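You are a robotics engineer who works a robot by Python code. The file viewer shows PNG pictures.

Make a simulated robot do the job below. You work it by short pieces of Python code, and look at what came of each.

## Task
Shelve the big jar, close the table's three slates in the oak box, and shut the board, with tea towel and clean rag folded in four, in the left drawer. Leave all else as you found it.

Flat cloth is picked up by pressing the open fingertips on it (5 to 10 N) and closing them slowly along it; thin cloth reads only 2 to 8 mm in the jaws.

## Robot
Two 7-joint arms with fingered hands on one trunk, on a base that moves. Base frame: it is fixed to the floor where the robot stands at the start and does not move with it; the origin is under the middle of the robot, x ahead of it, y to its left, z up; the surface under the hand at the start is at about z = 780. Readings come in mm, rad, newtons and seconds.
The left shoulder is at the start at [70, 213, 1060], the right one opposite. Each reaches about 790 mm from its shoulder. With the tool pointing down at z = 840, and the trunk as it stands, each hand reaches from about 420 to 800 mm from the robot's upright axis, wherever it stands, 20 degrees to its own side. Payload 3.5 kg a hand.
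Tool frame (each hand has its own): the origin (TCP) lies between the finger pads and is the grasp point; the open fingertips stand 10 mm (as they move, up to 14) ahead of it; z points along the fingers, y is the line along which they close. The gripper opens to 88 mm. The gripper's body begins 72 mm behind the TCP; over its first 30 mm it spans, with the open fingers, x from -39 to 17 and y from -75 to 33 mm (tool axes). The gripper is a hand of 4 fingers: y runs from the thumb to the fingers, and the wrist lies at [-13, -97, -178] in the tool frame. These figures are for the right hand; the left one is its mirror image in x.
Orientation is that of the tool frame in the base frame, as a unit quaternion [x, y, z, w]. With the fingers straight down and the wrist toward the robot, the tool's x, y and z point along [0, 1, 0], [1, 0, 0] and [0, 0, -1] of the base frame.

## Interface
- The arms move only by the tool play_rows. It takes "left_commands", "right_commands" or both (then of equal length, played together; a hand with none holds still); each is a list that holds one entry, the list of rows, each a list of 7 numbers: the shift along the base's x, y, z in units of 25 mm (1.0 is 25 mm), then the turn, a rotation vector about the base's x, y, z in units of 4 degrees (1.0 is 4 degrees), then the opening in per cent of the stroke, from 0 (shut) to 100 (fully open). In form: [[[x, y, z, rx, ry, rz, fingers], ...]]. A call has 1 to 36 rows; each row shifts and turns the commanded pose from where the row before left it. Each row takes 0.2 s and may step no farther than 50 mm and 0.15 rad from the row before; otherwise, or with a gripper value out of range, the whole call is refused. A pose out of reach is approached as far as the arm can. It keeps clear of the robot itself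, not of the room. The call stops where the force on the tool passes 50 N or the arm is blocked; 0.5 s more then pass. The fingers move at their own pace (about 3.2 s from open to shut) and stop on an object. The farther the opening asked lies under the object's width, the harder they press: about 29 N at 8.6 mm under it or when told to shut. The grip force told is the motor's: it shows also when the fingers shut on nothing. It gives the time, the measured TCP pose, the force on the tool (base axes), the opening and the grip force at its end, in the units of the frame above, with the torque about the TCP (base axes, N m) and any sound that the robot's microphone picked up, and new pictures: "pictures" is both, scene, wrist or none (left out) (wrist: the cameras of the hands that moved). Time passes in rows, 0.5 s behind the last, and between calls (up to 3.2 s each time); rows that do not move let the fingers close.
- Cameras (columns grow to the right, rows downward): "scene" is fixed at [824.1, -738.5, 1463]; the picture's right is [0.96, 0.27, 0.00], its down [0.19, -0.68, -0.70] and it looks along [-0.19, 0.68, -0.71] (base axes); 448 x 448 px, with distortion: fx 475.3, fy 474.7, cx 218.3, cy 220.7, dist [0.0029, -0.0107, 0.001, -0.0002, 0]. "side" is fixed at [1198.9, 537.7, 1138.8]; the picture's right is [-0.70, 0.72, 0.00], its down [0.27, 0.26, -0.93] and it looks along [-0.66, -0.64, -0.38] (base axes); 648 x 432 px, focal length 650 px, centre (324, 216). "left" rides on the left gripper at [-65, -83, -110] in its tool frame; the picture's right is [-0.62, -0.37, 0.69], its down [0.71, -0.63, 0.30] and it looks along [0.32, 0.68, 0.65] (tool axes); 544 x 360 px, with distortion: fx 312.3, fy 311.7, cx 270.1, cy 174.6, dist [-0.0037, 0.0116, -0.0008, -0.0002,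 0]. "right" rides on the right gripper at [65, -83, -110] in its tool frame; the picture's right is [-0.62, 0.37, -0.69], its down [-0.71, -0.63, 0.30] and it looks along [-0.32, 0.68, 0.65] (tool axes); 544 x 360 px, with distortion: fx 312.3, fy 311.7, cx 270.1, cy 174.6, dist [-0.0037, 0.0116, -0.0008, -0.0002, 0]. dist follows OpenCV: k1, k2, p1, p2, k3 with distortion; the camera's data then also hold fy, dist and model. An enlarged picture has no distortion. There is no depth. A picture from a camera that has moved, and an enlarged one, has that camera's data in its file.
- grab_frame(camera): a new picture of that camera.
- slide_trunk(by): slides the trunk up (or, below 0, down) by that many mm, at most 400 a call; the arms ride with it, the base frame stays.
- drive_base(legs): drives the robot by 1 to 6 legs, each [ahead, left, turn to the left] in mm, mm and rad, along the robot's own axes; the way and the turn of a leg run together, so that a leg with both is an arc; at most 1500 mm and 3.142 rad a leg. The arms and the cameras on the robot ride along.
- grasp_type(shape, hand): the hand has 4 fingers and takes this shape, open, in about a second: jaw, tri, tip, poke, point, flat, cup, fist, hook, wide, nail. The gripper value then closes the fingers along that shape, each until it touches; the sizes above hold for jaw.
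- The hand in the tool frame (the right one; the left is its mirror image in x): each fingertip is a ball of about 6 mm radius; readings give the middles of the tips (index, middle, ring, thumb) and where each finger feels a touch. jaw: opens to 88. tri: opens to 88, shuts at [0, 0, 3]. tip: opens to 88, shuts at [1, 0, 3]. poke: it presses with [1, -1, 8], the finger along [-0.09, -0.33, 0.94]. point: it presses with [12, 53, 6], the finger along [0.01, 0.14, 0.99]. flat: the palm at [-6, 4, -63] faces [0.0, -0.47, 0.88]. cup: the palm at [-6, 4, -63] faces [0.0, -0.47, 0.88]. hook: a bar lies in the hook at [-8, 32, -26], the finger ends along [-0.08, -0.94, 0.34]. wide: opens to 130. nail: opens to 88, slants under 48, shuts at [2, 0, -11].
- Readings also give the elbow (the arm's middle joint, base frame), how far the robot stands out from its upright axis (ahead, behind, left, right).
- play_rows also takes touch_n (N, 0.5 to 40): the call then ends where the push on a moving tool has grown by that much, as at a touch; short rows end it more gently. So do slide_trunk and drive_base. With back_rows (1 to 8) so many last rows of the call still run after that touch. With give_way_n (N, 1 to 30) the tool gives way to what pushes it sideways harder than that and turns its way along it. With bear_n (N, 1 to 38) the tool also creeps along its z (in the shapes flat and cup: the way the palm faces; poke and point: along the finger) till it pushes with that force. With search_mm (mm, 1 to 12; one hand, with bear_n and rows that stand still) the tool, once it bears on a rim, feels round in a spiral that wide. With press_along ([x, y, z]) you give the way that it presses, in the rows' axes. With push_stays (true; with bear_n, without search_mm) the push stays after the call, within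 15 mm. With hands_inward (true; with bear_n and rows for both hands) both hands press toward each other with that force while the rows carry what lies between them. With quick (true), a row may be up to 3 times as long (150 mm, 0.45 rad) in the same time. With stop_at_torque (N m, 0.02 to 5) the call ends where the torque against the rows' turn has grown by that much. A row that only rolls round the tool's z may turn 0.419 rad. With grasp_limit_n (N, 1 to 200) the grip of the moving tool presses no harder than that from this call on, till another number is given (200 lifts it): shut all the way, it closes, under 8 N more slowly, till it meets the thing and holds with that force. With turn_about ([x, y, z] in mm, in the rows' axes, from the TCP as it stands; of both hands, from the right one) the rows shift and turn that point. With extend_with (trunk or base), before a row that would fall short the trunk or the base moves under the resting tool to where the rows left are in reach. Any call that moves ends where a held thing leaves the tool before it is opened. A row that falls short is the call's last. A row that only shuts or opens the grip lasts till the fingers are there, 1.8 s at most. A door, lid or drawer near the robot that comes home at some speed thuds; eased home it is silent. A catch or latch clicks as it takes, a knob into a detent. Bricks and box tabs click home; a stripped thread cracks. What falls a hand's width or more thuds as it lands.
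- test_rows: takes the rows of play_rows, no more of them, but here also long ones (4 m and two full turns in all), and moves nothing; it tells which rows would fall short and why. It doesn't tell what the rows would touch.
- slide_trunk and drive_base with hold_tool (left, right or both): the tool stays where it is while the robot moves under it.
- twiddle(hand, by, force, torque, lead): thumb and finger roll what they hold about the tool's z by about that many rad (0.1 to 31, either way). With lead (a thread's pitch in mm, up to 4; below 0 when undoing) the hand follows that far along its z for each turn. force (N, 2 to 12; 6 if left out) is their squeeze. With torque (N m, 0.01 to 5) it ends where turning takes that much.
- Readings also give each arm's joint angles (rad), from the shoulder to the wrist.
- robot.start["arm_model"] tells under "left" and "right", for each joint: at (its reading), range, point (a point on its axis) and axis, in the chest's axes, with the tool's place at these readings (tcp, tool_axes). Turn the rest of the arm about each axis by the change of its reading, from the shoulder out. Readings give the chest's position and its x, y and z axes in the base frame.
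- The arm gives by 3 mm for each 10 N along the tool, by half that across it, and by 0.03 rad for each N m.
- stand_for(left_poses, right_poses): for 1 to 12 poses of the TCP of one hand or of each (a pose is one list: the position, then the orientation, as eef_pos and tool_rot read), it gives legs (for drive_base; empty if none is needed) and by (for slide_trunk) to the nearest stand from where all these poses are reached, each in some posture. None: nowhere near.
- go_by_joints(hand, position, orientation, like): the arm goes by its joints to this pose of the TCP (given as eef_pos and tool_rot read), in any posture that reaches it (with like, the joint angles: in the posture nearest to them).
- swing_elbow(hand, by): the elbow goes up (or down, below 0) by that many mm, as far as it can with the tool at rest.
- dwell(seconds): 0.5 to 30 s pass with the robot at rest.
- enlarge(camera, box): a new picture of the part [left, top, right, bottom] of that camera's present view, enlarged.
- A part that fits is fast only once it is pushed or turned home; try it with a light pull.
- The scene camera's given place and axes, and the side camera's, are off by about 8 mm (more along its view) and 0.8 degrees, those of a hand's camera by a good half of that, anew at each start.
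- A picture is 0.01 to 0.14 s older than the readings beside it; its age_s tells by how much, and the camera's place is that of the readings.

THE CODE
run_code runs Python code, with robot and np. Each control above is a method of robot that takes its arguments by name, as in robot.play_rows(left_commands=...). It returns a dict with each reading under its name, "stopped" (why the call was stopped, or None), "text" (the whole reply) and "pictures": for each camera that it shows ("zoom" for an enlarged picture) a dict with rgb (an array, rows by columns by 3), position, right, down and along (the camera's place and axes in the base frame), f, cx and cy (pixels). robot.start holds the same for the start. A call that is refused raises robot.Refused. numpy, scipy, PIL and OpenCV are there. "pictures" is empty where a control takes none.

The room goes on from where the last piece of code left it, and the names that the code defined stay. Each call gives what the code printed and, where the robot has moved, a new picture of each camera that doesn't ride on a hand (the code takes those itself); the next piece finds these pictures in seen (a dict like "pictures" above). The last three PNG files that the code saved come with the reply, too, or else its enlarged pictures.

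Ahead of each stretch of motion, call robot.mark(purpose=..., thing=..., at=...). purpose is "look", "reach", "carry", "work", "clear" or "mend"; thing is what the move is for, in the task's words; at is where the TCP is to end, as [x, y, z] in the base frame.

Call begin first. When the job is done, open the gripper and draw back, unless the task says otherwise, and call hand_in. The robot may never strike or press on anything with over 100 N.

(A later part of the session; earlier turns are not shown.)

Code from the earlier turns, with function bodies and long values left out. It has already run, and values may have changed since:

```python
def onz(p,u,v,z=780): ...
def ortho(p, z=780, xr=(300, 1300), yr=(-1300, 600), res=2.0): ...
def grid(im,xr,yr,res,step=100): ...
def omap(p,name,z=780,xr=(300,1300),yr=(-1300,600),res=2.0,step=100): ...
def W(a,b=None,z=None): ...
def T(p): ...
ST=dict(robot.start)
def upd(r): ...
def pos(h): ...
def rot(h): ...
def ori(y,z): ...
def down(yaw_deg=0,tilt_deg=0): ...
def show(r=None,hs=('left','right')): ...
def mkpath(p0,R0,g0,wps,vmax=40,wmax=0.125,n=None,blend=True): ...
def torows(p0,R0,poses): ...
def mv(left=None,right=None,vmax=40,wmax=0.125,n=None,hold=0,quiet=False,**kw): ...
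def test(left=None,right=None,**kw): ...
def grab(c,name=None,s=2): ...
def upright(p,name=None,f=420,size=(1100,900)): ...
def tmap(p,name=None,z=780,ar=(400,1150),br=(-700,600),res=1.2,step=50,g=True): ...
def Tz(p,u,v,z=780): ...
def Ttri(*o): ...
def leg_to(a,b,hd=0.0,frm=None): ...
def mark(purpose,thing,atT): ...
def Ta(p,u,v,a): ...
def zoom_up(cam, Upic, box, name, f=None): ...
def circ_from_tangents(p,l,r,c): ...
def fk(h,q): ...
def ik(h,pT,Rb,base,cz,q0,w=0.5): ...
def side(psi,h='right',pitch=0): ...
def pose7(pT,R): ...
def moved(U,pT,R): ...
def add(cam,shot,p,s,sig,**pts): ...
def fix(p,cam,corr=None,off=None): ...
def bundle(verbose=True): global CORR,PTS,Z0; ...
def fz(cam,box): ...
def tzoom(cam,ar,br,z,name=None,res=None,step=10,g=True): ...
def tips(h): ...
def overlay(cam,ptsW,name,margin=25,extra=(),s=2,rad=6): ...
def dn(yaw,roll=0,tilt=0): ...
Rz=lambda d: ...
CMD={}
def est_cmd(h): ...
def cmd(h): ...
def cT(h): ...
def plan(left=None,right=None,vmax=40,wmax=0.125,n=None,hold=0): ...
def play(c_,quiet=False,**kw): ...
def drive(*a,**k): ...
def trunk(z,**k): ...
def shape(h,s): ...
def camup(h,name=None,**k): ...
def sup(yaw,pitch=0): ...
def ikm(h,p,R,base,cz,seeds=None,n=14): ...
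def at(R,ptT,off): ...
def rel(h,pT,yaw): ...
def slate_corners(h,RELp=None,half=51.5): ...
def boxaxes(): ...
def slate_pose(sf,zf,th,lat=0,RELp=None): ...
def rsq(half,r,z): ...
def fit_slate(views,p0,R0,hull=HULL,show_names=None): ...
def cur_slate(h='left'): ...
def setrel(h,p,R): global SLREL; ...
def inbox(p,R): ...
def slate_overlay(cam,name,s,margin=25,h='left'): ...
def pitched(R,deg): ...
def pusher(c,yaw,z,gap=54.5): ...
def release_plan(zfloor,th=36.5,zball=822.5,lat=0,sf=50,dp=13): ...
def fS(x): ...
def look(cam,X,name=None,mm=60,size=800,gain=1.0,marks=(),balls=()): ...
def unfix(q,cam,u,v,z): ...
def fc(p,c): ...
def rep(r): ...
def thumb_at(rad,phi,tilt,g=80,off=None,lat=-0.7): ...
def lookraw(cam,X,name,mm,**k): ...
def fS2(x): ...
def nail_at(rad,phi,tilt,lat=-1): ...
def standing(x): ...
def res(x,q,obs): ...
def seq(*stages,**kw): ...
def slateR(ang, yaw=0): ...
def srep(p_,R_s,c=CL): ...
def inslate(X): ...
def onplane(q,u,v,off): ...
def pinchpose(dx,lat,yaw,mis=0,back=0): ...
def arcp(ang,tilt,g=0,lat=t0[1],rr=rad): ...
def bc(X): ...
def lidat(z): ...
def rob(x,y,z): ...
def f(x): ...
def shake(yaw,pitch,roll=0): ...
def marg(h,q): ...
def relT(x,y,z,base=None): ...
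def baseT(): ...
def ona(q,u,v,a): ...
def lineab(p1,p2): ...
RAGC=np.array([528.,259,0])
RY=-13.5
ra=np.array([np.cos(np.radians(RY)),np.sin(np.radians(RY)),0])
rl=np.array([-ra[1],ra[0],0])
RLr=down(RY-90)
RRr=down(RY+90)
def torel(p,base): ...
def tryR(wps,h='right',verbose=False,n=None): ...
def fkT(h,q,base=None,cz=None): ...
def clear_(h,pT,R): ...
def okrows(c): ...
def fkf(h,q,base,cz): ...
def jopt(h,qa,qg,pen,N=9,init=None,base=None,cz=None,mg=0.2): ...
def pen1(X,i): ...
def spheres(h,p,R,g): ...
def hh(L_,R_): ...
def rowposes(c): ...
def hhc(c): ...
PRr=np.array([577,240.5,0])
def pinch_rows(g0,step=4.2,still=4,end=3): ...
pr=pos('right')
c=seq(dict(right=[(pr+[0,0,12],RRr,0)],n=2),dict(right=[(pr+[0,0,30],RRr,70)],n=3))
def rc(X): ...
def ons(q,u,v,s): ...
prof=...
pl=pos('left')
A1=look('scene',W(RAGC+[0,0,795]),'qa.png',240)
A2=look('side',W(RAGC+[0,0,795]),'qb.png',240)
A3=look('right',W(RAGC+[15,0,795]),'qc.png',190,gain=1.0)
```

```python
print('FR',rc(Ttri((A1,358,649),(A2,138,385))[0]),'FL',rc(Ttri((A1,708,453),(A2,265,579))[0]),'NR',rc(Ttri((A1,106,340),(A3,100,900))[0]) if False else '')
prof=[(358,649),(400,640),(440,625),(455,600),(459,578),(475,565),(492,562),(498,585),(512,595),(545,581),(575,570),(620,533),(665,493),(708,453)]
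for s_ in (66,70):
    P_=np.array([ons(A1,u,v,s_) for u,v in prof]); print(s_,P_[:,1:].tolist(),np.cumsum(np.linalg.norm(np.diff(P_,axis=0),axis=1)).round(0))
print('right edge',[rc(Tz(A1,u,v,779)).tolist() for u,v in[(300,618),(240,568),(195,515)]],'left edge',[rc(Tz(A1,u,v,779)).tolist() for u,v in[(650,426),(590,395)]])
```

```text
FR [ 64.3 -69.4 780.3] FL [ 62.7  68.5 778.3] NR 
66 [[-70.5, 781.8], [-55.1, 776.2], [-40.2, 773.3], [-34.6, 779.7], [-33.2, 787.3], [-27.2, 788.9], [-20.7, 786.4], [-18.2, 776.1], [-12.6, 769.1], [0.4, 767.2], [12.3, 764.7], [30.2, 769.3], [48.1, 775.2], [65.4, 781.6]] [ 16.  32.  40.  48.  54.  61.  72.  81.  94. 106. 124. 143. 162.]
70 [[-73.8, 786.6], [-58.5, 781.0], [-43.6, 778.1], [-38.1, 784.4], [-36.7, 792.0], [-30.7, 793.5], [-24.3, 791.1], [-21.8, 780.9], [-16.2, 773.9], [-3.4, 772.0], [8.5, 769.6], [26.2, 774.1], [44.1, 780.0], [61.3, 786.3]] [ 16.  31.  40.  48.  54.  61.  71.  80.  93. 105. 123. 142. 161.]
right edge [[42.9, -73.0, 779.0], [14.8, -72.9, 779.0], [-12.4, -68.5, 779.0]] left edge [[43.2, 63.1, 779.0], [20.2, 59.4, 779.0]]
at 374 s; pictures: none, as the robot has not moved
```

```python
PRr=RAGC+39*ra-6.5*rl+[1.5,-1.5,0]; RRt=down(RY+90,2)
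c=plan(right=[(W(PRr+[0,0,812]),RRt,58),(W(PRr+[0,0,793]),RRt,58)],vmax=10); print(hhc(c))
mark('mend','clean rag',PRr+[0,0,787])
r=play(c)
r=play({'right_commands':[[[0,0,0,0,0,0,58]]*4]},bear_n=9); print(ST['right_fingertips'],r.get('right_touch'))
A1=look('scene',W(RAGC+[20,0,795]),'qa.png',200); A3=look('right',W(RAGC+[30,0,790]),'qc.png',170,gain=1.0)
```

```text
[44, 41, 37, 34, 34, 34]
right joints allow a turn about the tool's z of: [1.571, -0.698]
right T [565.8 241.3 792.2] y [0.24 0.97 0.03] z [ 0.01  0.03 -1.  ] F [ 0.2 -0.7  0.2] w 51.5 g 0.0 elb [ 357.  -26. 1087.] q [ 1.32  0.35  1.5   1.14  0.76 -0.22 -2.13]
t 376.1 base T [ 20. 272.] hd -0.034 chest z 1160.2
right joints allow a turn about the tool's z of: [1.396, -0.698]
right T [566.6 242.3 788.2] y [0.24 0.97 0.03] z [ 0.01  0.02 -1.  ] F [-0.4 -0.6  9.2] w 52.4 g 0.1 elb [ 357.  -21. 1085.] q [ 1.32  0.34  1.49  1.12  0.75 -0.23 -2.14]
t 377.2 base T [ 20. 272.] hd -0.034 chest z 1160.0
[[4.8, 30.8, 4.4], [-9.7, 31.7, 3.0], [-23.0, 31.7, -0.8], [0.2, -33.0, 3.5]] None
at 377 s; pictures: scene, side, qa.png, qc.png
```

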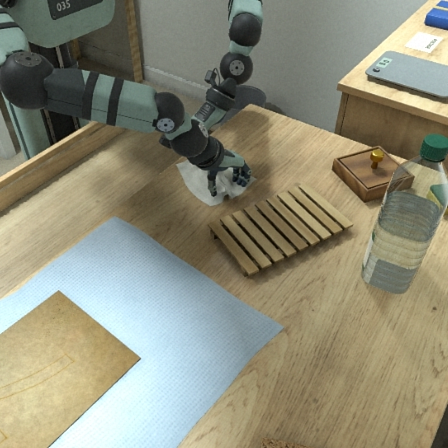

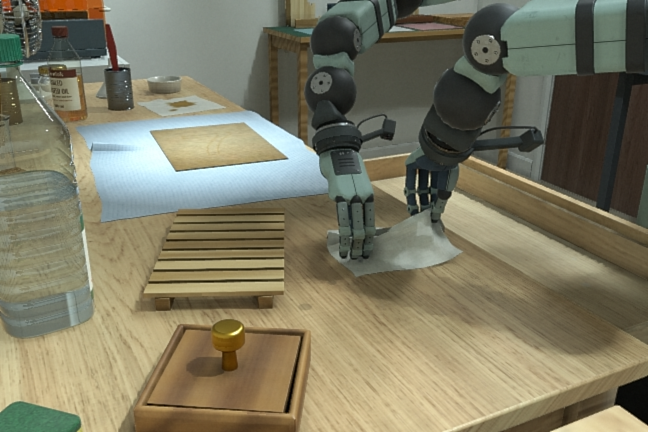

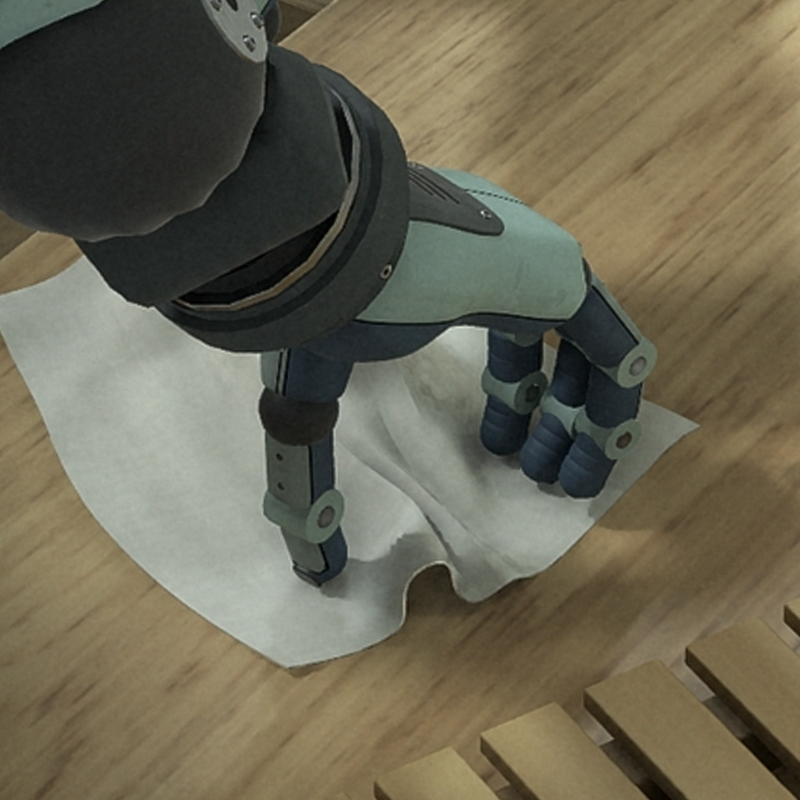

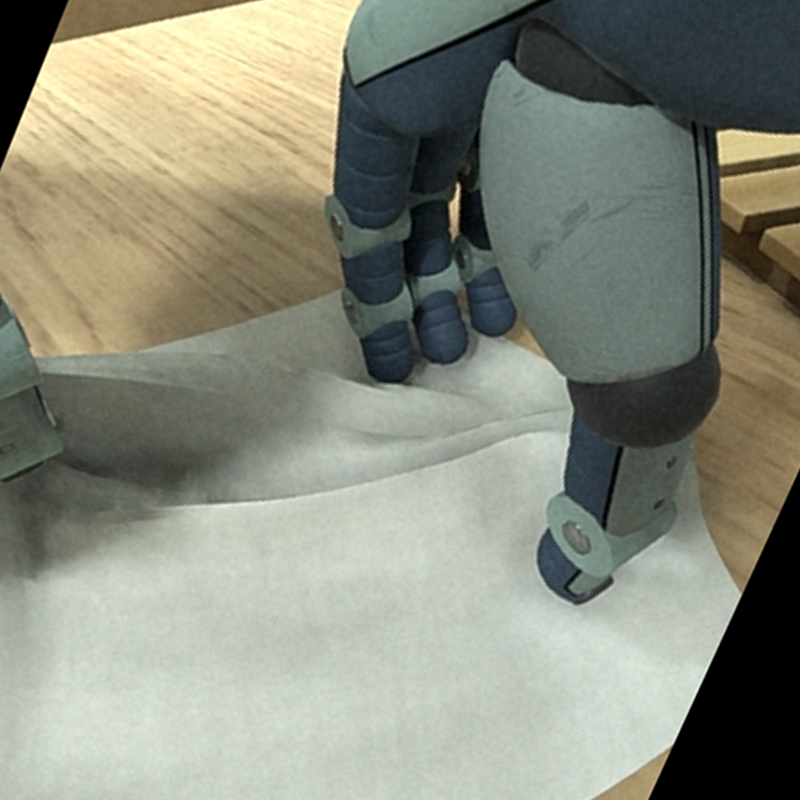

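```python
r=play({'right_commands':[pinch_rows(58,step=5,still=1,end=2)]},bear_n=9); print(ST['right_fingertips'],r.get('right_touch'))
A1=look('scene',W(RAGC+[20,0,795]),'qa.png',200); A2=look('side',W(RAGC+[0,0,795]),'qb.png',240); A3=look('right',W(RAGC+[30,0,795]),'qc.png',170,gain=1.0)
```

```text
right joints allow a turn about the tool's z of: [1.222, -0.698]
right T [567.4 242.2 786.1] y [0.23 0.97 0.04] z [ 0.01  0.04 -1.  ] F [ 1.9 -1.   9.6] w 8.5 g 29.0 elb [ 356.  -23. 1083.] q [ 1.31  0.34  1.48  1.12  0.74 -0.24 -2.15]
t 381.5 base T [ 20. 272.] hd -0.034 chest z 1160.0
[[5.2, 9.4, 2.2], [-9.1, 9.8, 2.8], [-23.2, 6.9, 0.6], [1.2, 0.8, -2.1]] None
at 383 s; pictures: scene, side, qa.png, qb.png, qc.png
```

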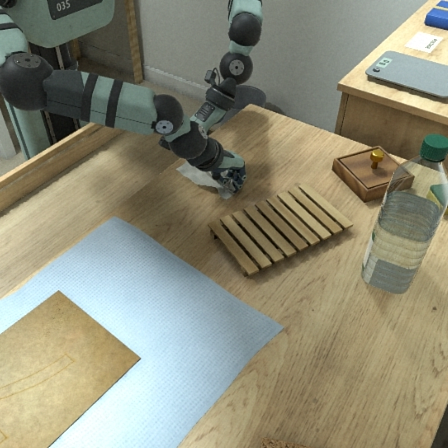

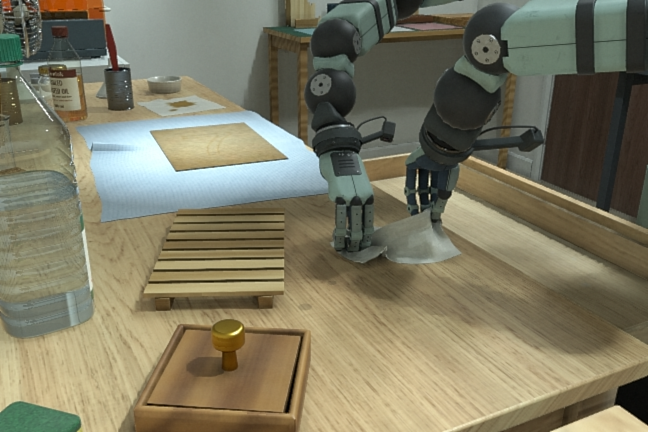

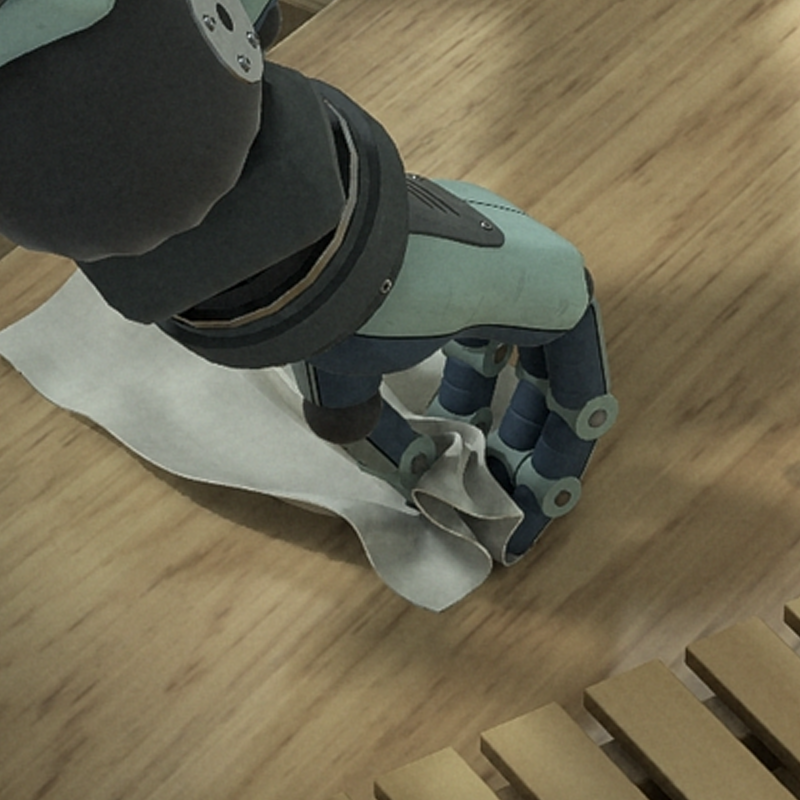

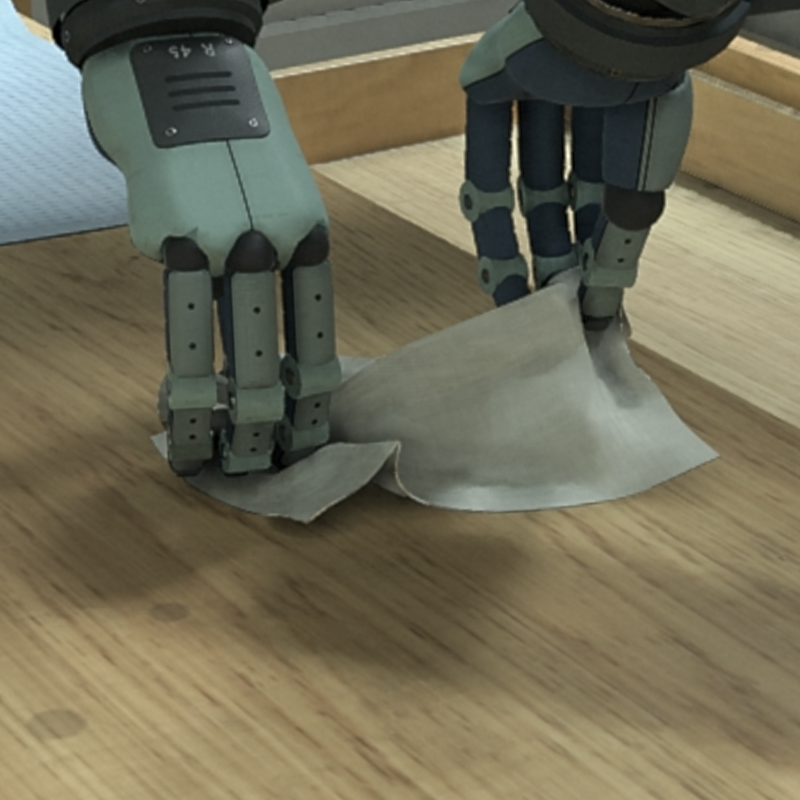

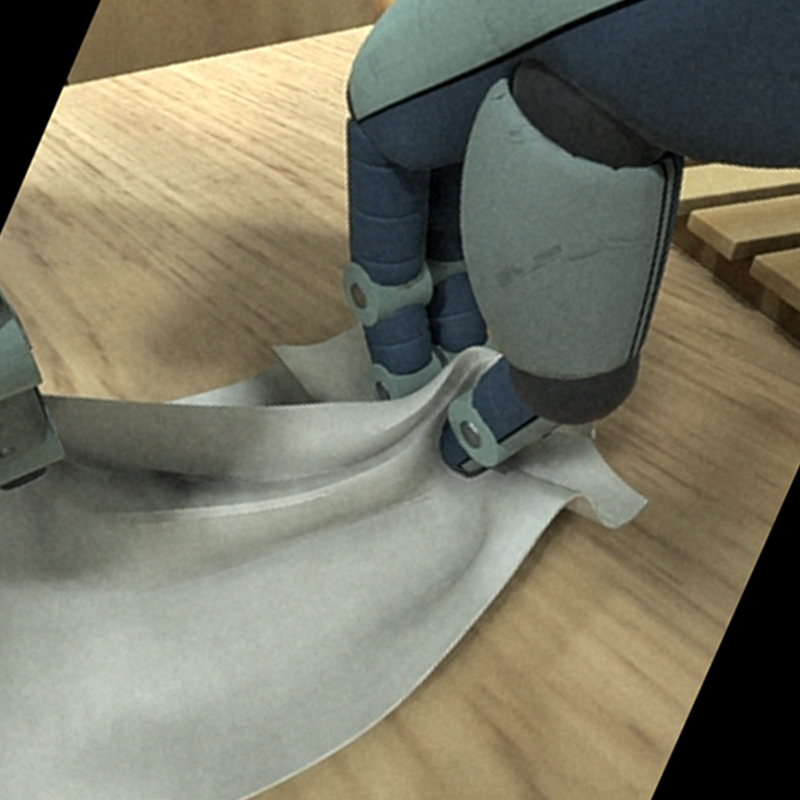

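```python
CMD['right']=cmd('right')
sL,sR=rc(cT('left')),rc(T(pos('right'))); print(sL,sR)
def rp(s,l,z): return W(RAGC+s*ra+l*rl+[0,0,z])
mark('work','clean rag',T(rp(sR[0]+4,-15,838)))
r=mv(left=[(rp(sL[0]-2,-8,830),RLr,0),(rp(sL[0]-5,-15,856),RLr,0)],right=[(rp(sR[0]+1,-8,810),RRr,0),(rp(sR[0]+3,-15,838),RRr,0)],vmax=9)
A1=look('scene',W(RAGC+[0,0,810]),'qa.png',220); A2=look('side',W(RAGC+[0,0,815]),'qb.png',220); A3=look('right',W(RAGC+[0,-10,820]),'qc.png',190,gain=1.0)
```

```text
[-56.7  -0.6 822.4] [ 42.3  -7.2 786.1]
left joints allow a turn about the tool's z of: [1.571, -2.618] | right joints allow a turn about the tool's z of: [1.396, -0.873]
left T [463.9 260.1 854.6] y [-0.23 -0.97  0.  ] z [ 0. -0. -1.] F [ 0.4  0.1 -0.2] w 1.5 g 29.1 elb [ 372.  578. 1105.] q [ 1.36  0.46  1.65  1.57  1.05 -0.22 -2.24]
right T [567.5 232.8 835.3] y [ 0.23  0.97 -0.01] z [-0.   -0.01 -1.  ] F [-0.1 -0.4 -0.1] w 3.9 g 28.8 elb [ 361.  -33. 1118.] q [ 1.43  0.37  1.49  1.22  0.84 -0.24 -2.06]
t 384.6 base T [ 20. 272.] hd -0.034 chest z 1160.6
at 385 s; pictures: scene, side, qa.png, qb.png, qc.png
```

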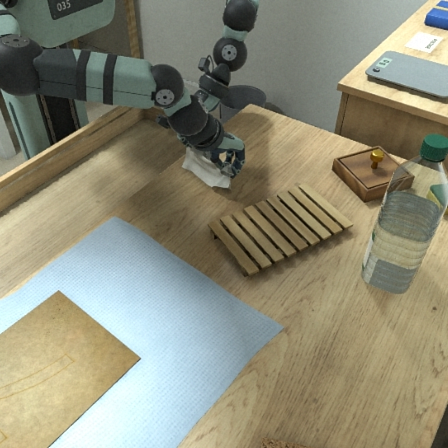

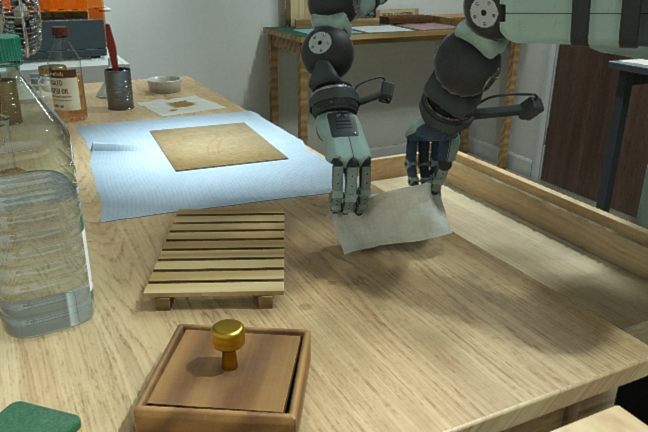

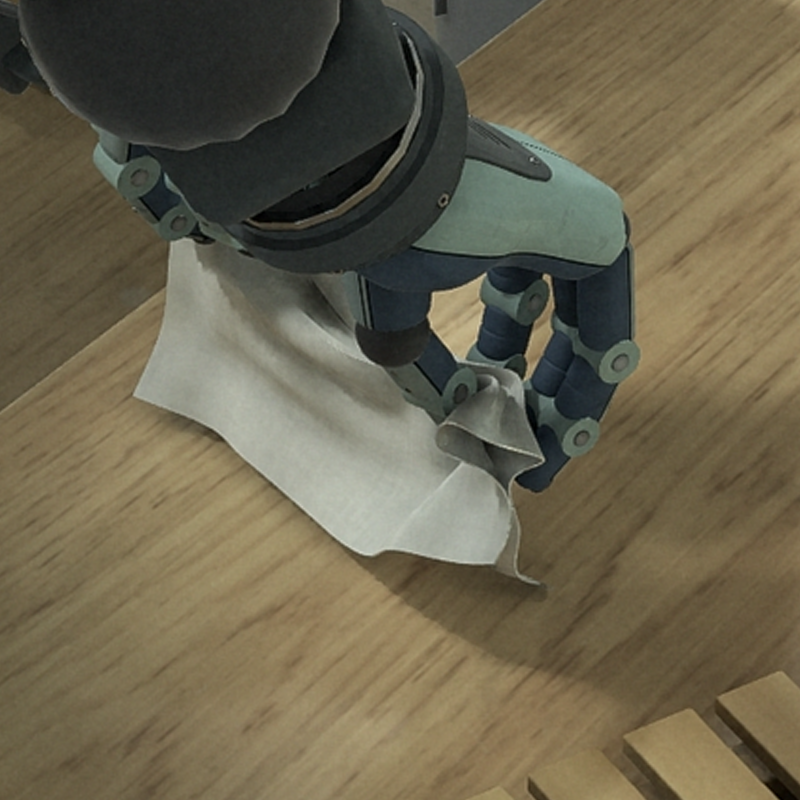

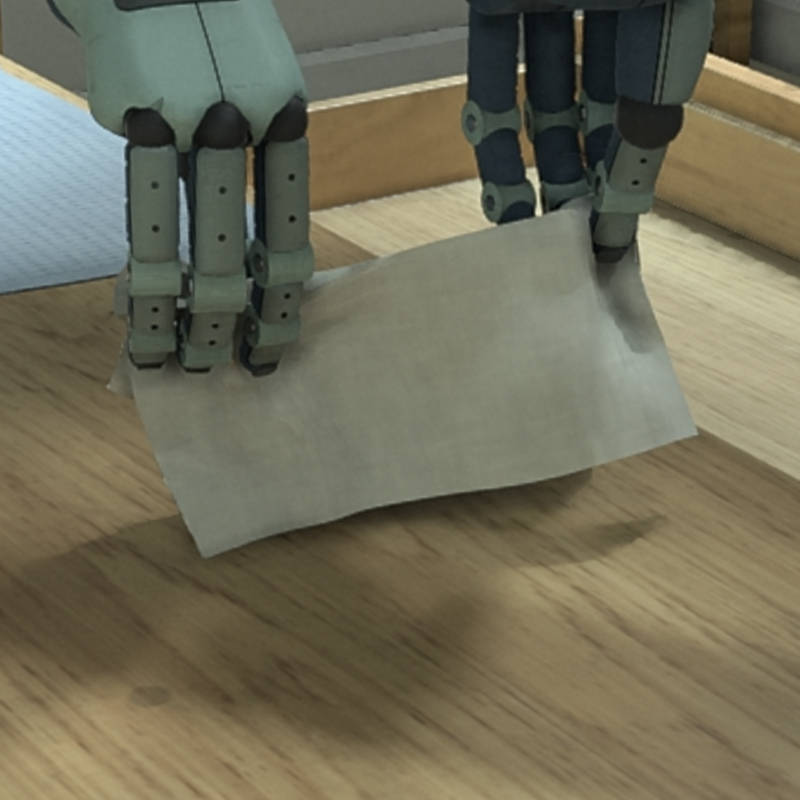

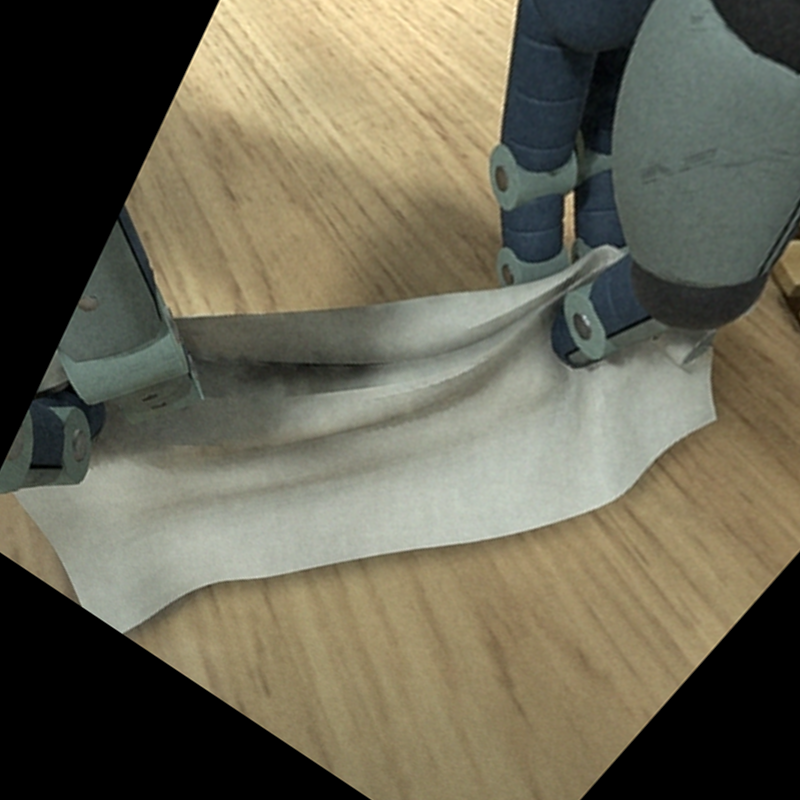

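```python
for nm,a,b in[('FL',(546,587),(205,557)),('FR',(497,565),(107,387)),('NR',(133,397),(592,470))]:
    X,e_=Ttri((A1,)+a,(A2,)+b); print(nm,rc(X),e_)
X,e_=Ttri((A1,497,565),(A3,715,420)); print('FR',rc(X),e_)
A4=look('left',W(RAGC+[-40,0,825]),'qc.png',190)
print(rc(T(pos('left'))),rc(T(pos('right'))))
```

```text
FL [ 57.4   3.8 777.9] [0.1, 0.1]
FR [ 75.3 -30.6 816.7] [0.3, 0.3]
NR [-75.7 -32.8 775. ] [6.5, 6.5]
FR [ 75.2 -30.1 815.9] [0.0, 0.0]
[-62.6 -14.  854.6] [ 44.6 -16.2 835.3]
at 385 s; pictures: qc.png
```

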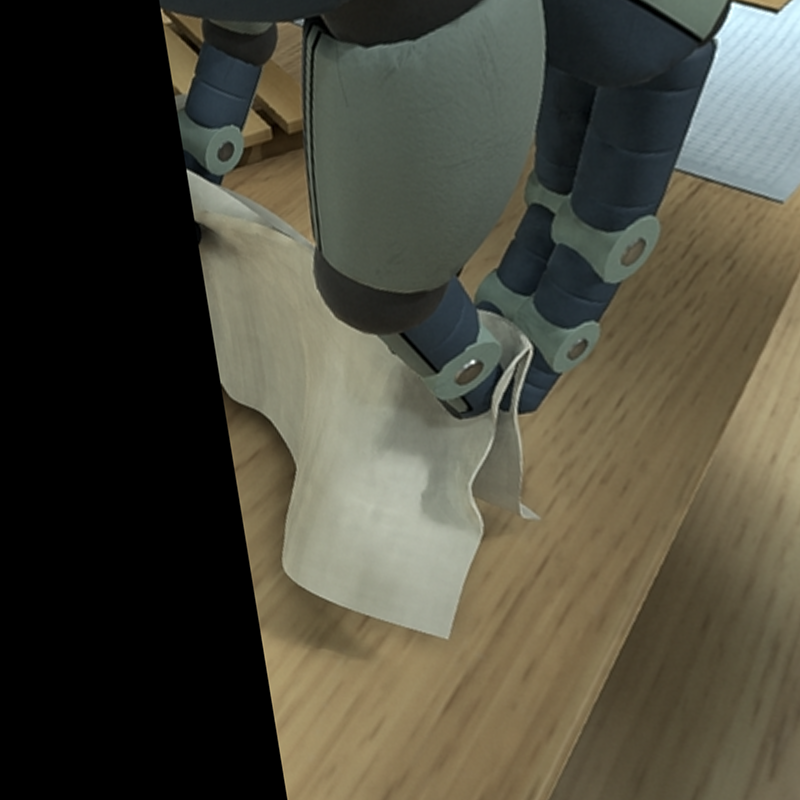

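```python
def LT(t): return down(RY-90,t)
def RTt(t): return down(RY+90,-t)
sl,sr=-61.7,45.3
wL=[(rp(sl,-28,862),LT(18),0),(rp(sl,-15,848),LT(30),0),(rp(sl,8,825),LT(30),0),(rp(sl,28,805),LT(30),0),(rp(sl,42,796),LT(30),0)]
wR=[(rp(sr,-30,850),RTt(18),0),(rp(sr,-17,838),RTt(30),0),(rp(sr,5,818),RTt(30),0),(rp(sr,23,802),RTt(30),0),(rp(sr,35,794),RTt(30),0)]
c=plan(left=wL,right=wR,vmax=11,wmax=0.1); print(hhc(c),okrows(c))
mark('work','clean rag',T(wR[-1][0]))
r=play(c)
A1=look('scene',W(RAGC+[0,20,790]),'qa.png',220); A2=look('side',W(RAGC+[0,20,795]),'qb.png',220); A3=look('right',W(RAGC+[15,10,785]),'qc.png',190,gain=1.0)
```

```text
[31, 31, 31, 34, 35, 36, 36, 36, 37, 38, 39, 40, 40, 40] (True, 'every row is in reach')
left joints allow a turn about the tool's z of: [1.571, -2.269] | right joints allow a turn about the tool's z of: [0.873, 0.0]
left T [477.6 316.5 794. ] y [-0.2  -0.85  0.5 ] z [-0.12 -0.48 -0.87] F [-0.3 -0.2  0.7] w 1.7 g 29.0 elb [ 332.  624. 1047.] q [ 1.11  0.62  1.6   1.24  0.71 -0.8  -2.62]
right T [579.2 281.1 792. ] y [ 0.2   0.84 -0.51] z [-0.12 -0.49 -0.86] F [-0.6  0.4 -1.2] w 3.9 g 28.8 elb [ 353.  174. 1128.] q [ 1.55 -0.41  0.3   0.54  0.36 -0.91 -1.27]
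t 389.3 base T [ 20. 272.] hd -0.034 chest z 1160.2
at 389 s; pictures: scene, side, qa.png, qb.png, qc.png
```

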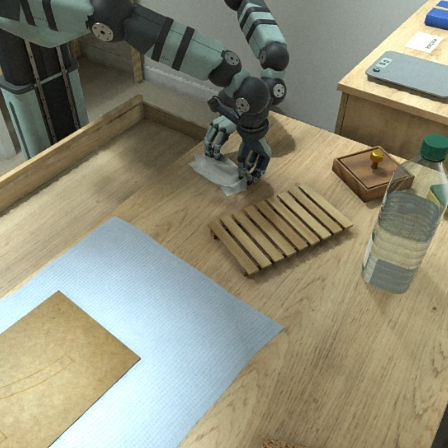

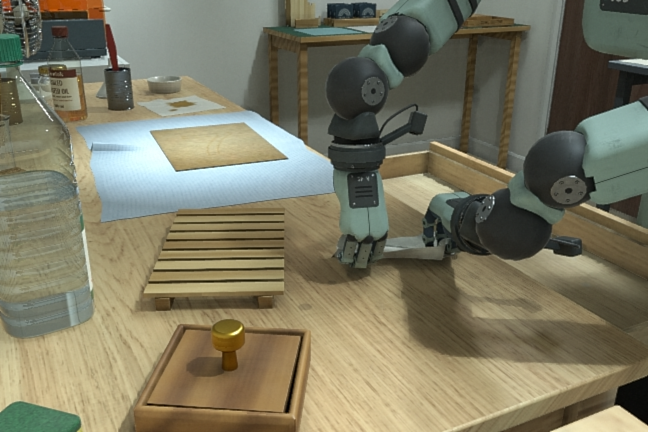

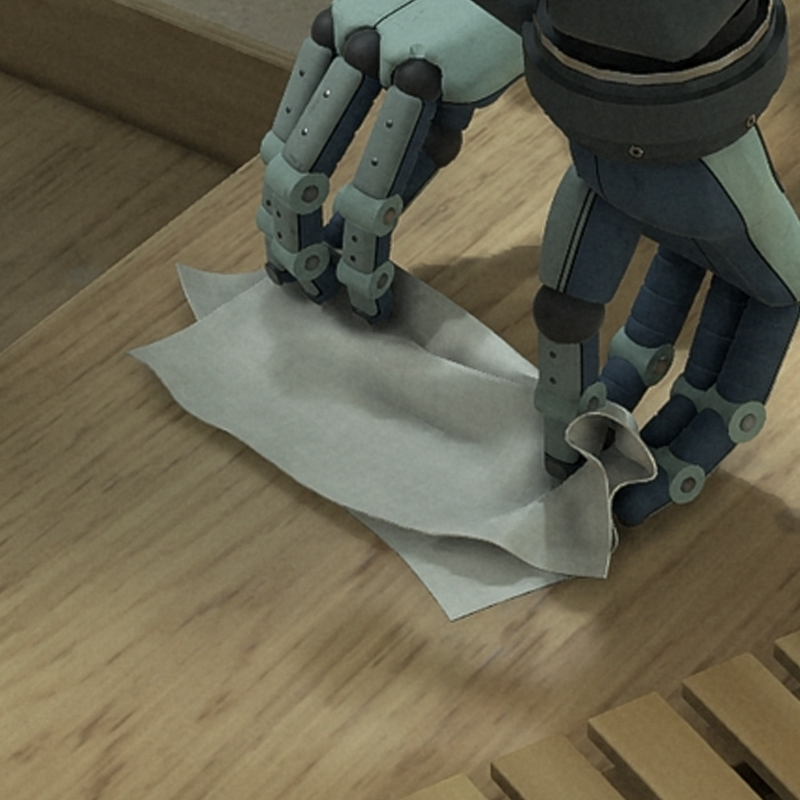

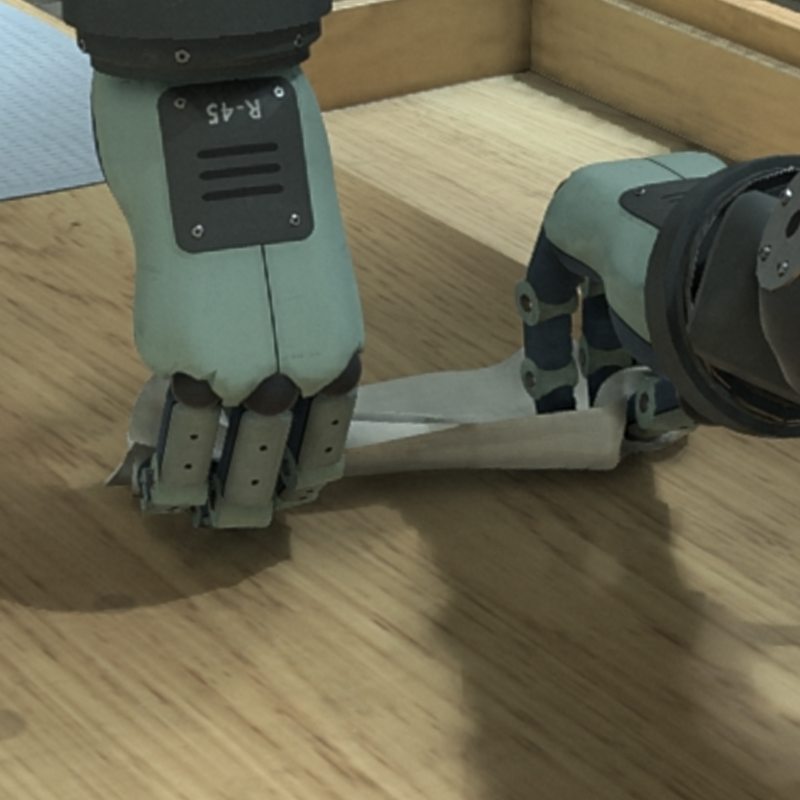

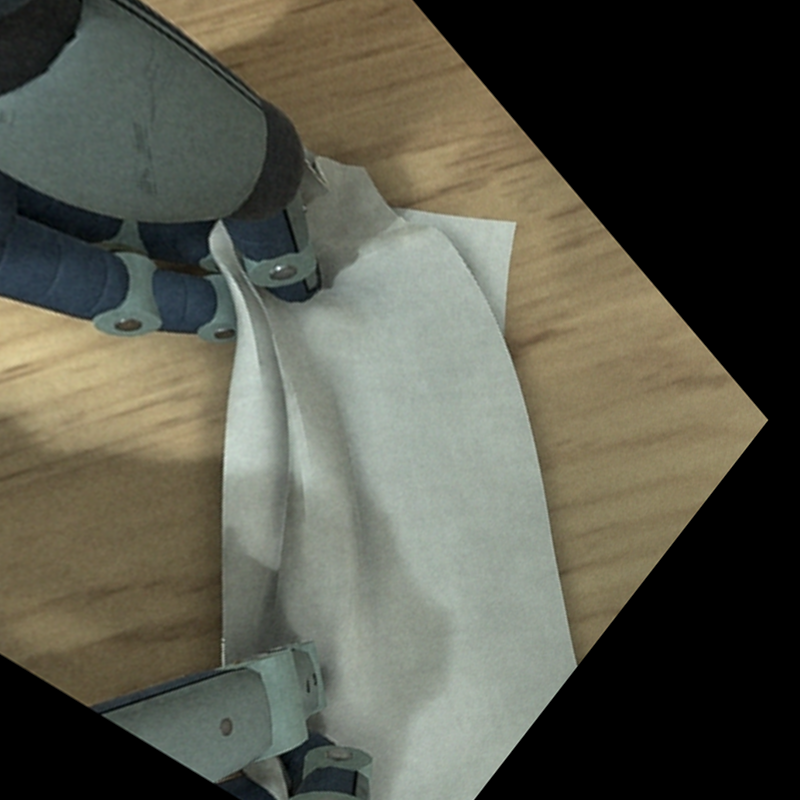

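```python
wL=[(rp(sl,44,799),LT(28),25),(rp(sl,50,808),LT(24),48),(rp(sl,58,826),LT(16),58),(rp(sl,50,862),LT(5),60)]
wR=[(rp(sr,36,797),RTt(27),25),(rp(sr,40,804),RTt(22),48),(rp(sr,44,822),RTt(14),58),(rp(sr,30,862),RTt(3),60)]
c=seq(dict(left=wL[:1],right=wR[:1],n=4),dict(left=wL[1:2],right=wR[1:2],n=4),dict(left=wL[2:],right=wR[2:],n=7)); print(hhc(c),okrows(c))
mark('clear','clean rag',T(wR[-1][0]))
r=play(c)
A1=look('scene',W(RAGC+[0,20,790]),'qa.png',220); A2=look('side',W(RAGC+[0,20,795]),'qb.png',220); A3=look('right',W(RAGC+[15,20,785]),'qc.png',190,gain=1.0)
```

```text
[41, 41, 42, 42, 42, 43, 43, 44, 45, 45, 45, 45, 46, 47, 47] (True, 'every row is in reach')
left joints allow a turn about the tool's z of: [1.745, -3.142] | right joints allow a turn about the tool's z of: [1.396, -0.698]
left T [479.3 322.5 861.1] y [-0.23 -0.97  0.09] z [-0.02 -0.08 -1.  ] F [-0.1 -0.   0.1] w 52.4 g 0.0 elb [ 352.  627. 1115.] q [ 1.39  0.64  1.61  1.57  1.   -0.4  -2.35]
right T [578.7 276.  859.9] y [ 0.23  0.97 -0.07] z [-0.02 -0.06 -1.  ] F [ 0.  -0.6  0. ] w 53.6 g 0.1 elb [ 373.   49. 1217.] q [ 1.84  0.06  0.65  1.22  0.1  -0.5  -1.34]
t 393.6 base T [ 20. 272.] hd -0.034 chest z 1160.0
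at 394 s; pictures: scene, side, qa.png, qb.png, qc.png
```

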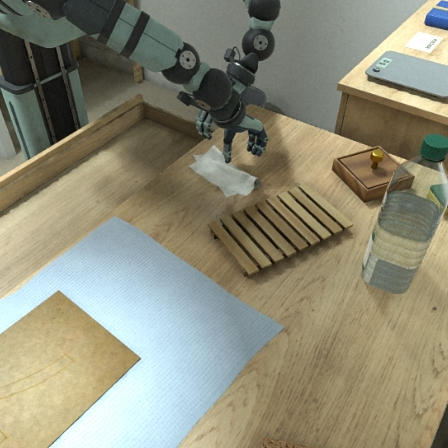

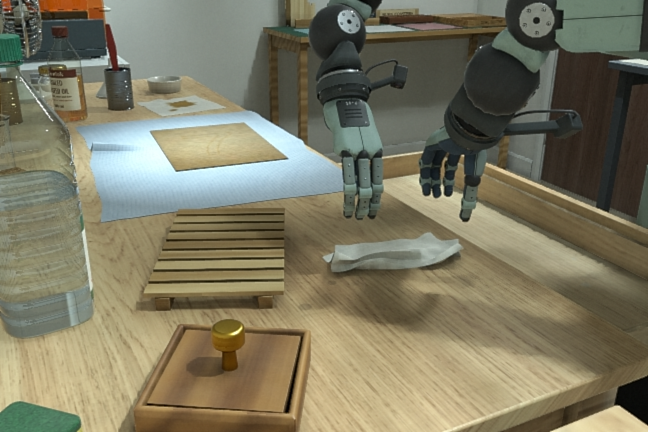

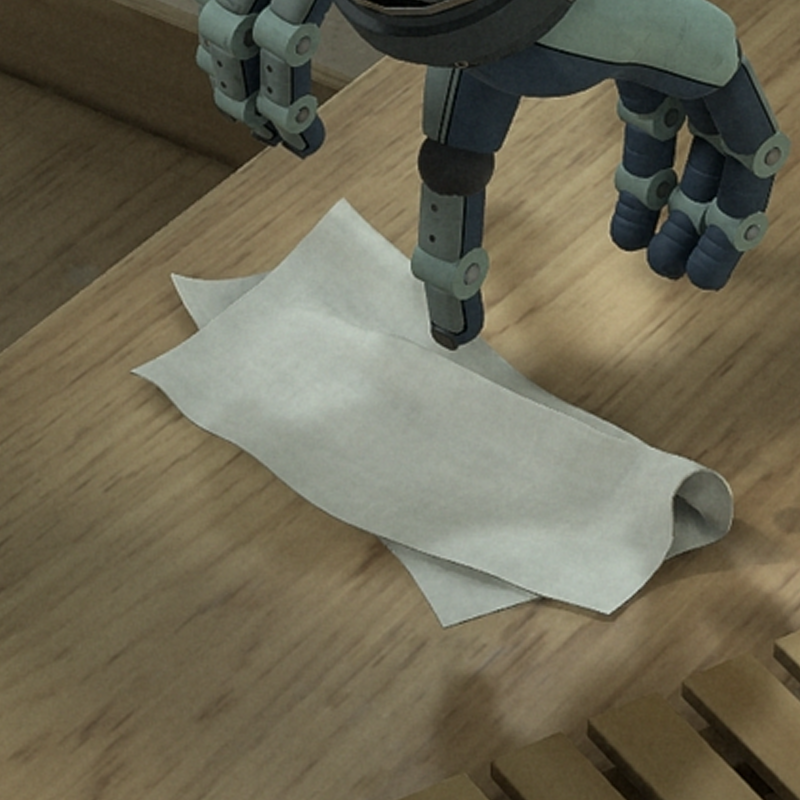

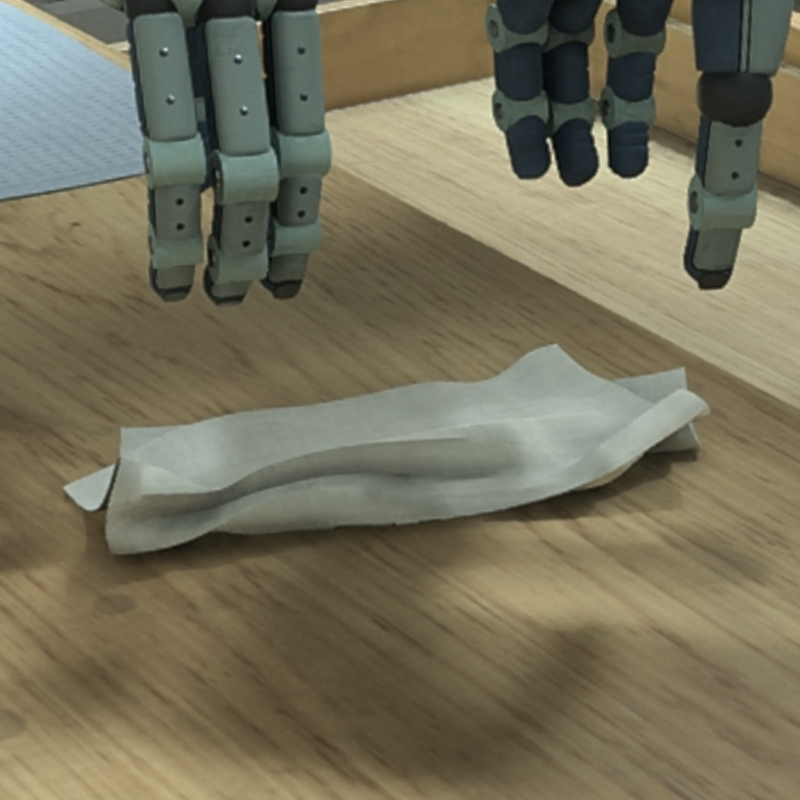

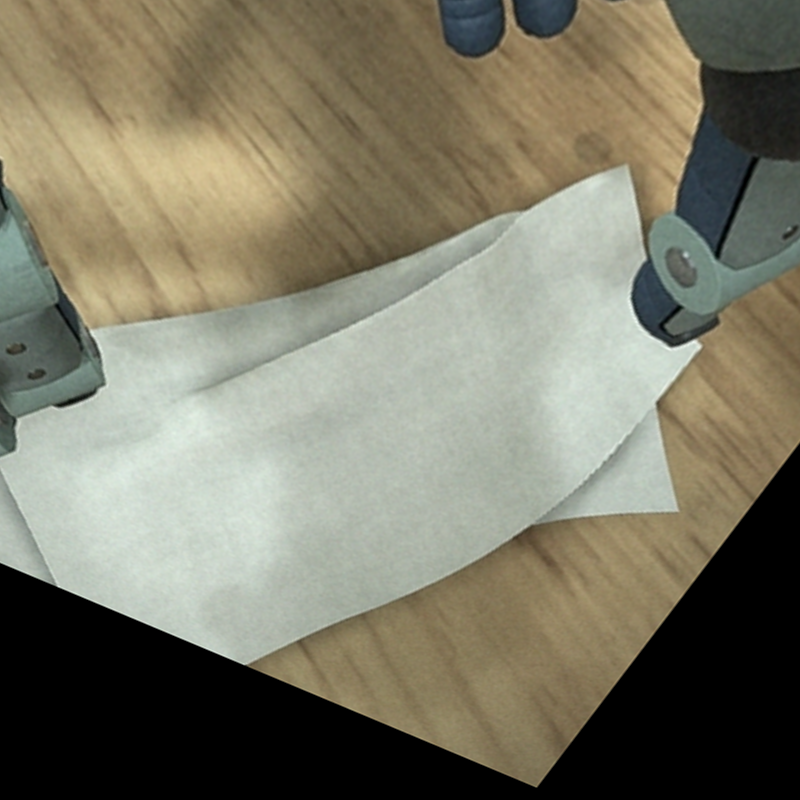

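```python
for nm,a,b in[('top near',(131,372),(557,345)),('top far',(610,613),(121,429)),('bot near',(172,273),(685,367)),('bot far',(444,627),(65,488)),('fold near',(343,198),(708,405)),('fold far',(733,510),(108,535))]:
    X,e_=Ttri((A1,)+a,(A2,)+b); print(nm,rc(X),e_)
m=tzoom('scene',(420,650),(190,400),781,'m1.png',step=20)
A4=look('left',W(RAGC+[-20,30,785]),'qc.png',200)
```

```text
top near [-69.3 -24.6 784.3] [0.3, 0.3]
top far [ 80.7   9.7 786.7] [11.2, 11.2]
bot near [-94.7  10.2 787.8] [0.3, 0.3]
bot far [ 72.2 -22.4 770.3] [11.4, 11.4]
fold near [-78.1  60.7 799.7] [0.2, 0.2]
fold far [ 87.6  57.5 787.6] [0.7, 0.7]
at 394 s; pictures: m1.png, qc.png
```

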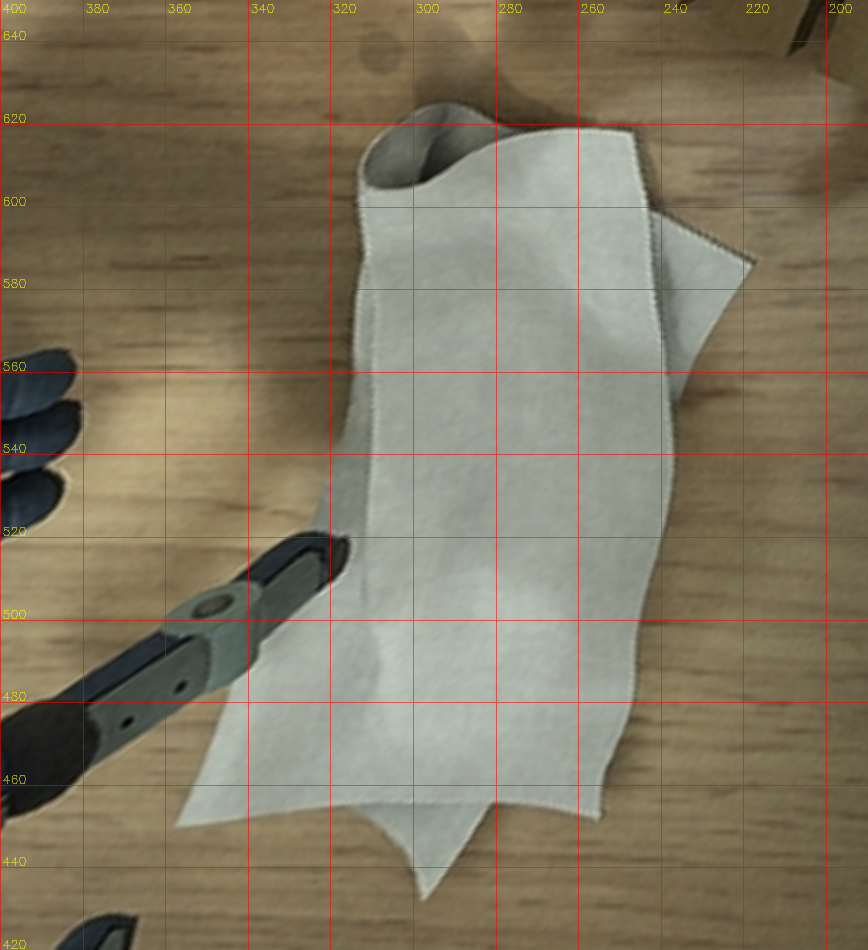

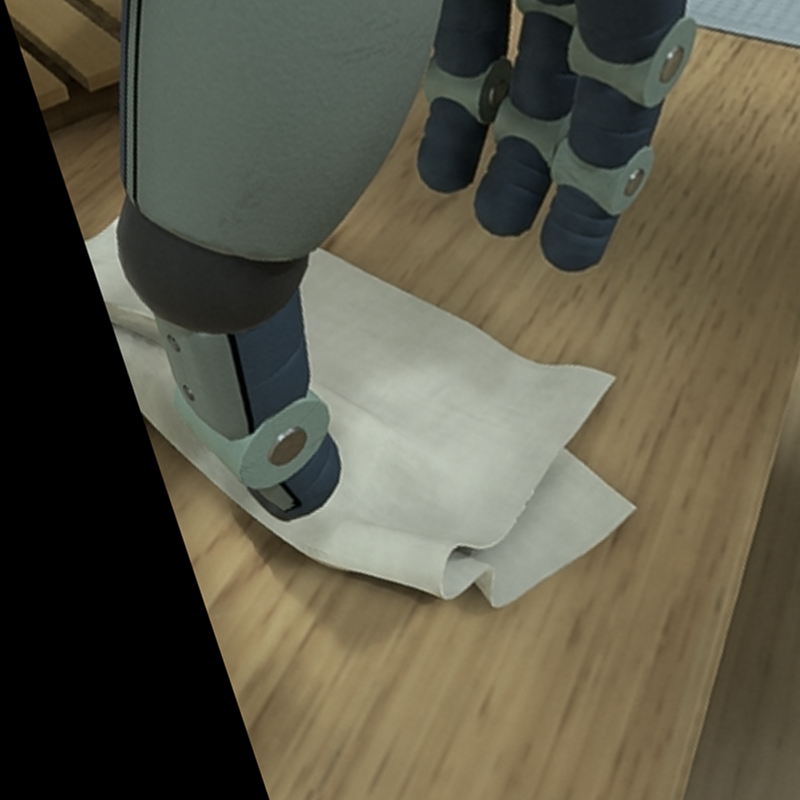

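```python
show()
print(ST['left_fingertips'],ST['right_fingertips'])
THR=np.array([0.2,-33,2.5]); IDXL=np.array([-5.5,49.5,2.3])
RPin=down(RY+90,22); 
for roll in (12,-12):
    R=dn(RY,roll,8); print(roll,[T(R.apply(np.array(o)-IDXL)).round(1).tolist() for o in[(9,50,3),(23,50,0),(0,-50,1)]])
```

```text
left T [479.3 322.5 861.1] y [-0.23 -0.97  0.09] z [-0.02 -0.08 -1.  ] F [-0.1 -0.   0.1] w 52.4 g 0.0 elb [ 352.  627. 1115.] q [ 1.39  0.64  1.61  1.57  1.   -0.4  -2.35]
right T [578.7 276.  859.9] y [ 0.23  0.97 -0.07] z [-0.02 -0.06 -1.  ] F [ 0.  -0.6  0. ] w 53.6 g 0.1 elb [ 373.   49. 1217.] q [ 1.84  0.06  0.65  1.22  0.1  -0.5  -1.34]
t 393.6 base T [ 20. 272.] hd -0.034 chest z 1160.0
[[-5.7, 32.1, 2.9], [9.8, 32.3, 2.4], [23.0, 31.5, 0.0], [0.5, -32.3, 3.1]] [[5.2, 32.0, 4.1], [-9.2, 32.2, 4.9], [-23.6, 31.4, 0.3], [-0.7, -32.9, 2.4]]
12 [[3.5, 13.9, 2.4], [5.8, 26.8, 8.2], [-94.9, 28.0, -11.5]]
-12 [[4.3, 13.4, -3.6], [7.6, 27.3, -3.6], [-94.5, 28.5, -13.7]]
at 394 s; pictures: none, as the robot has not moved
```

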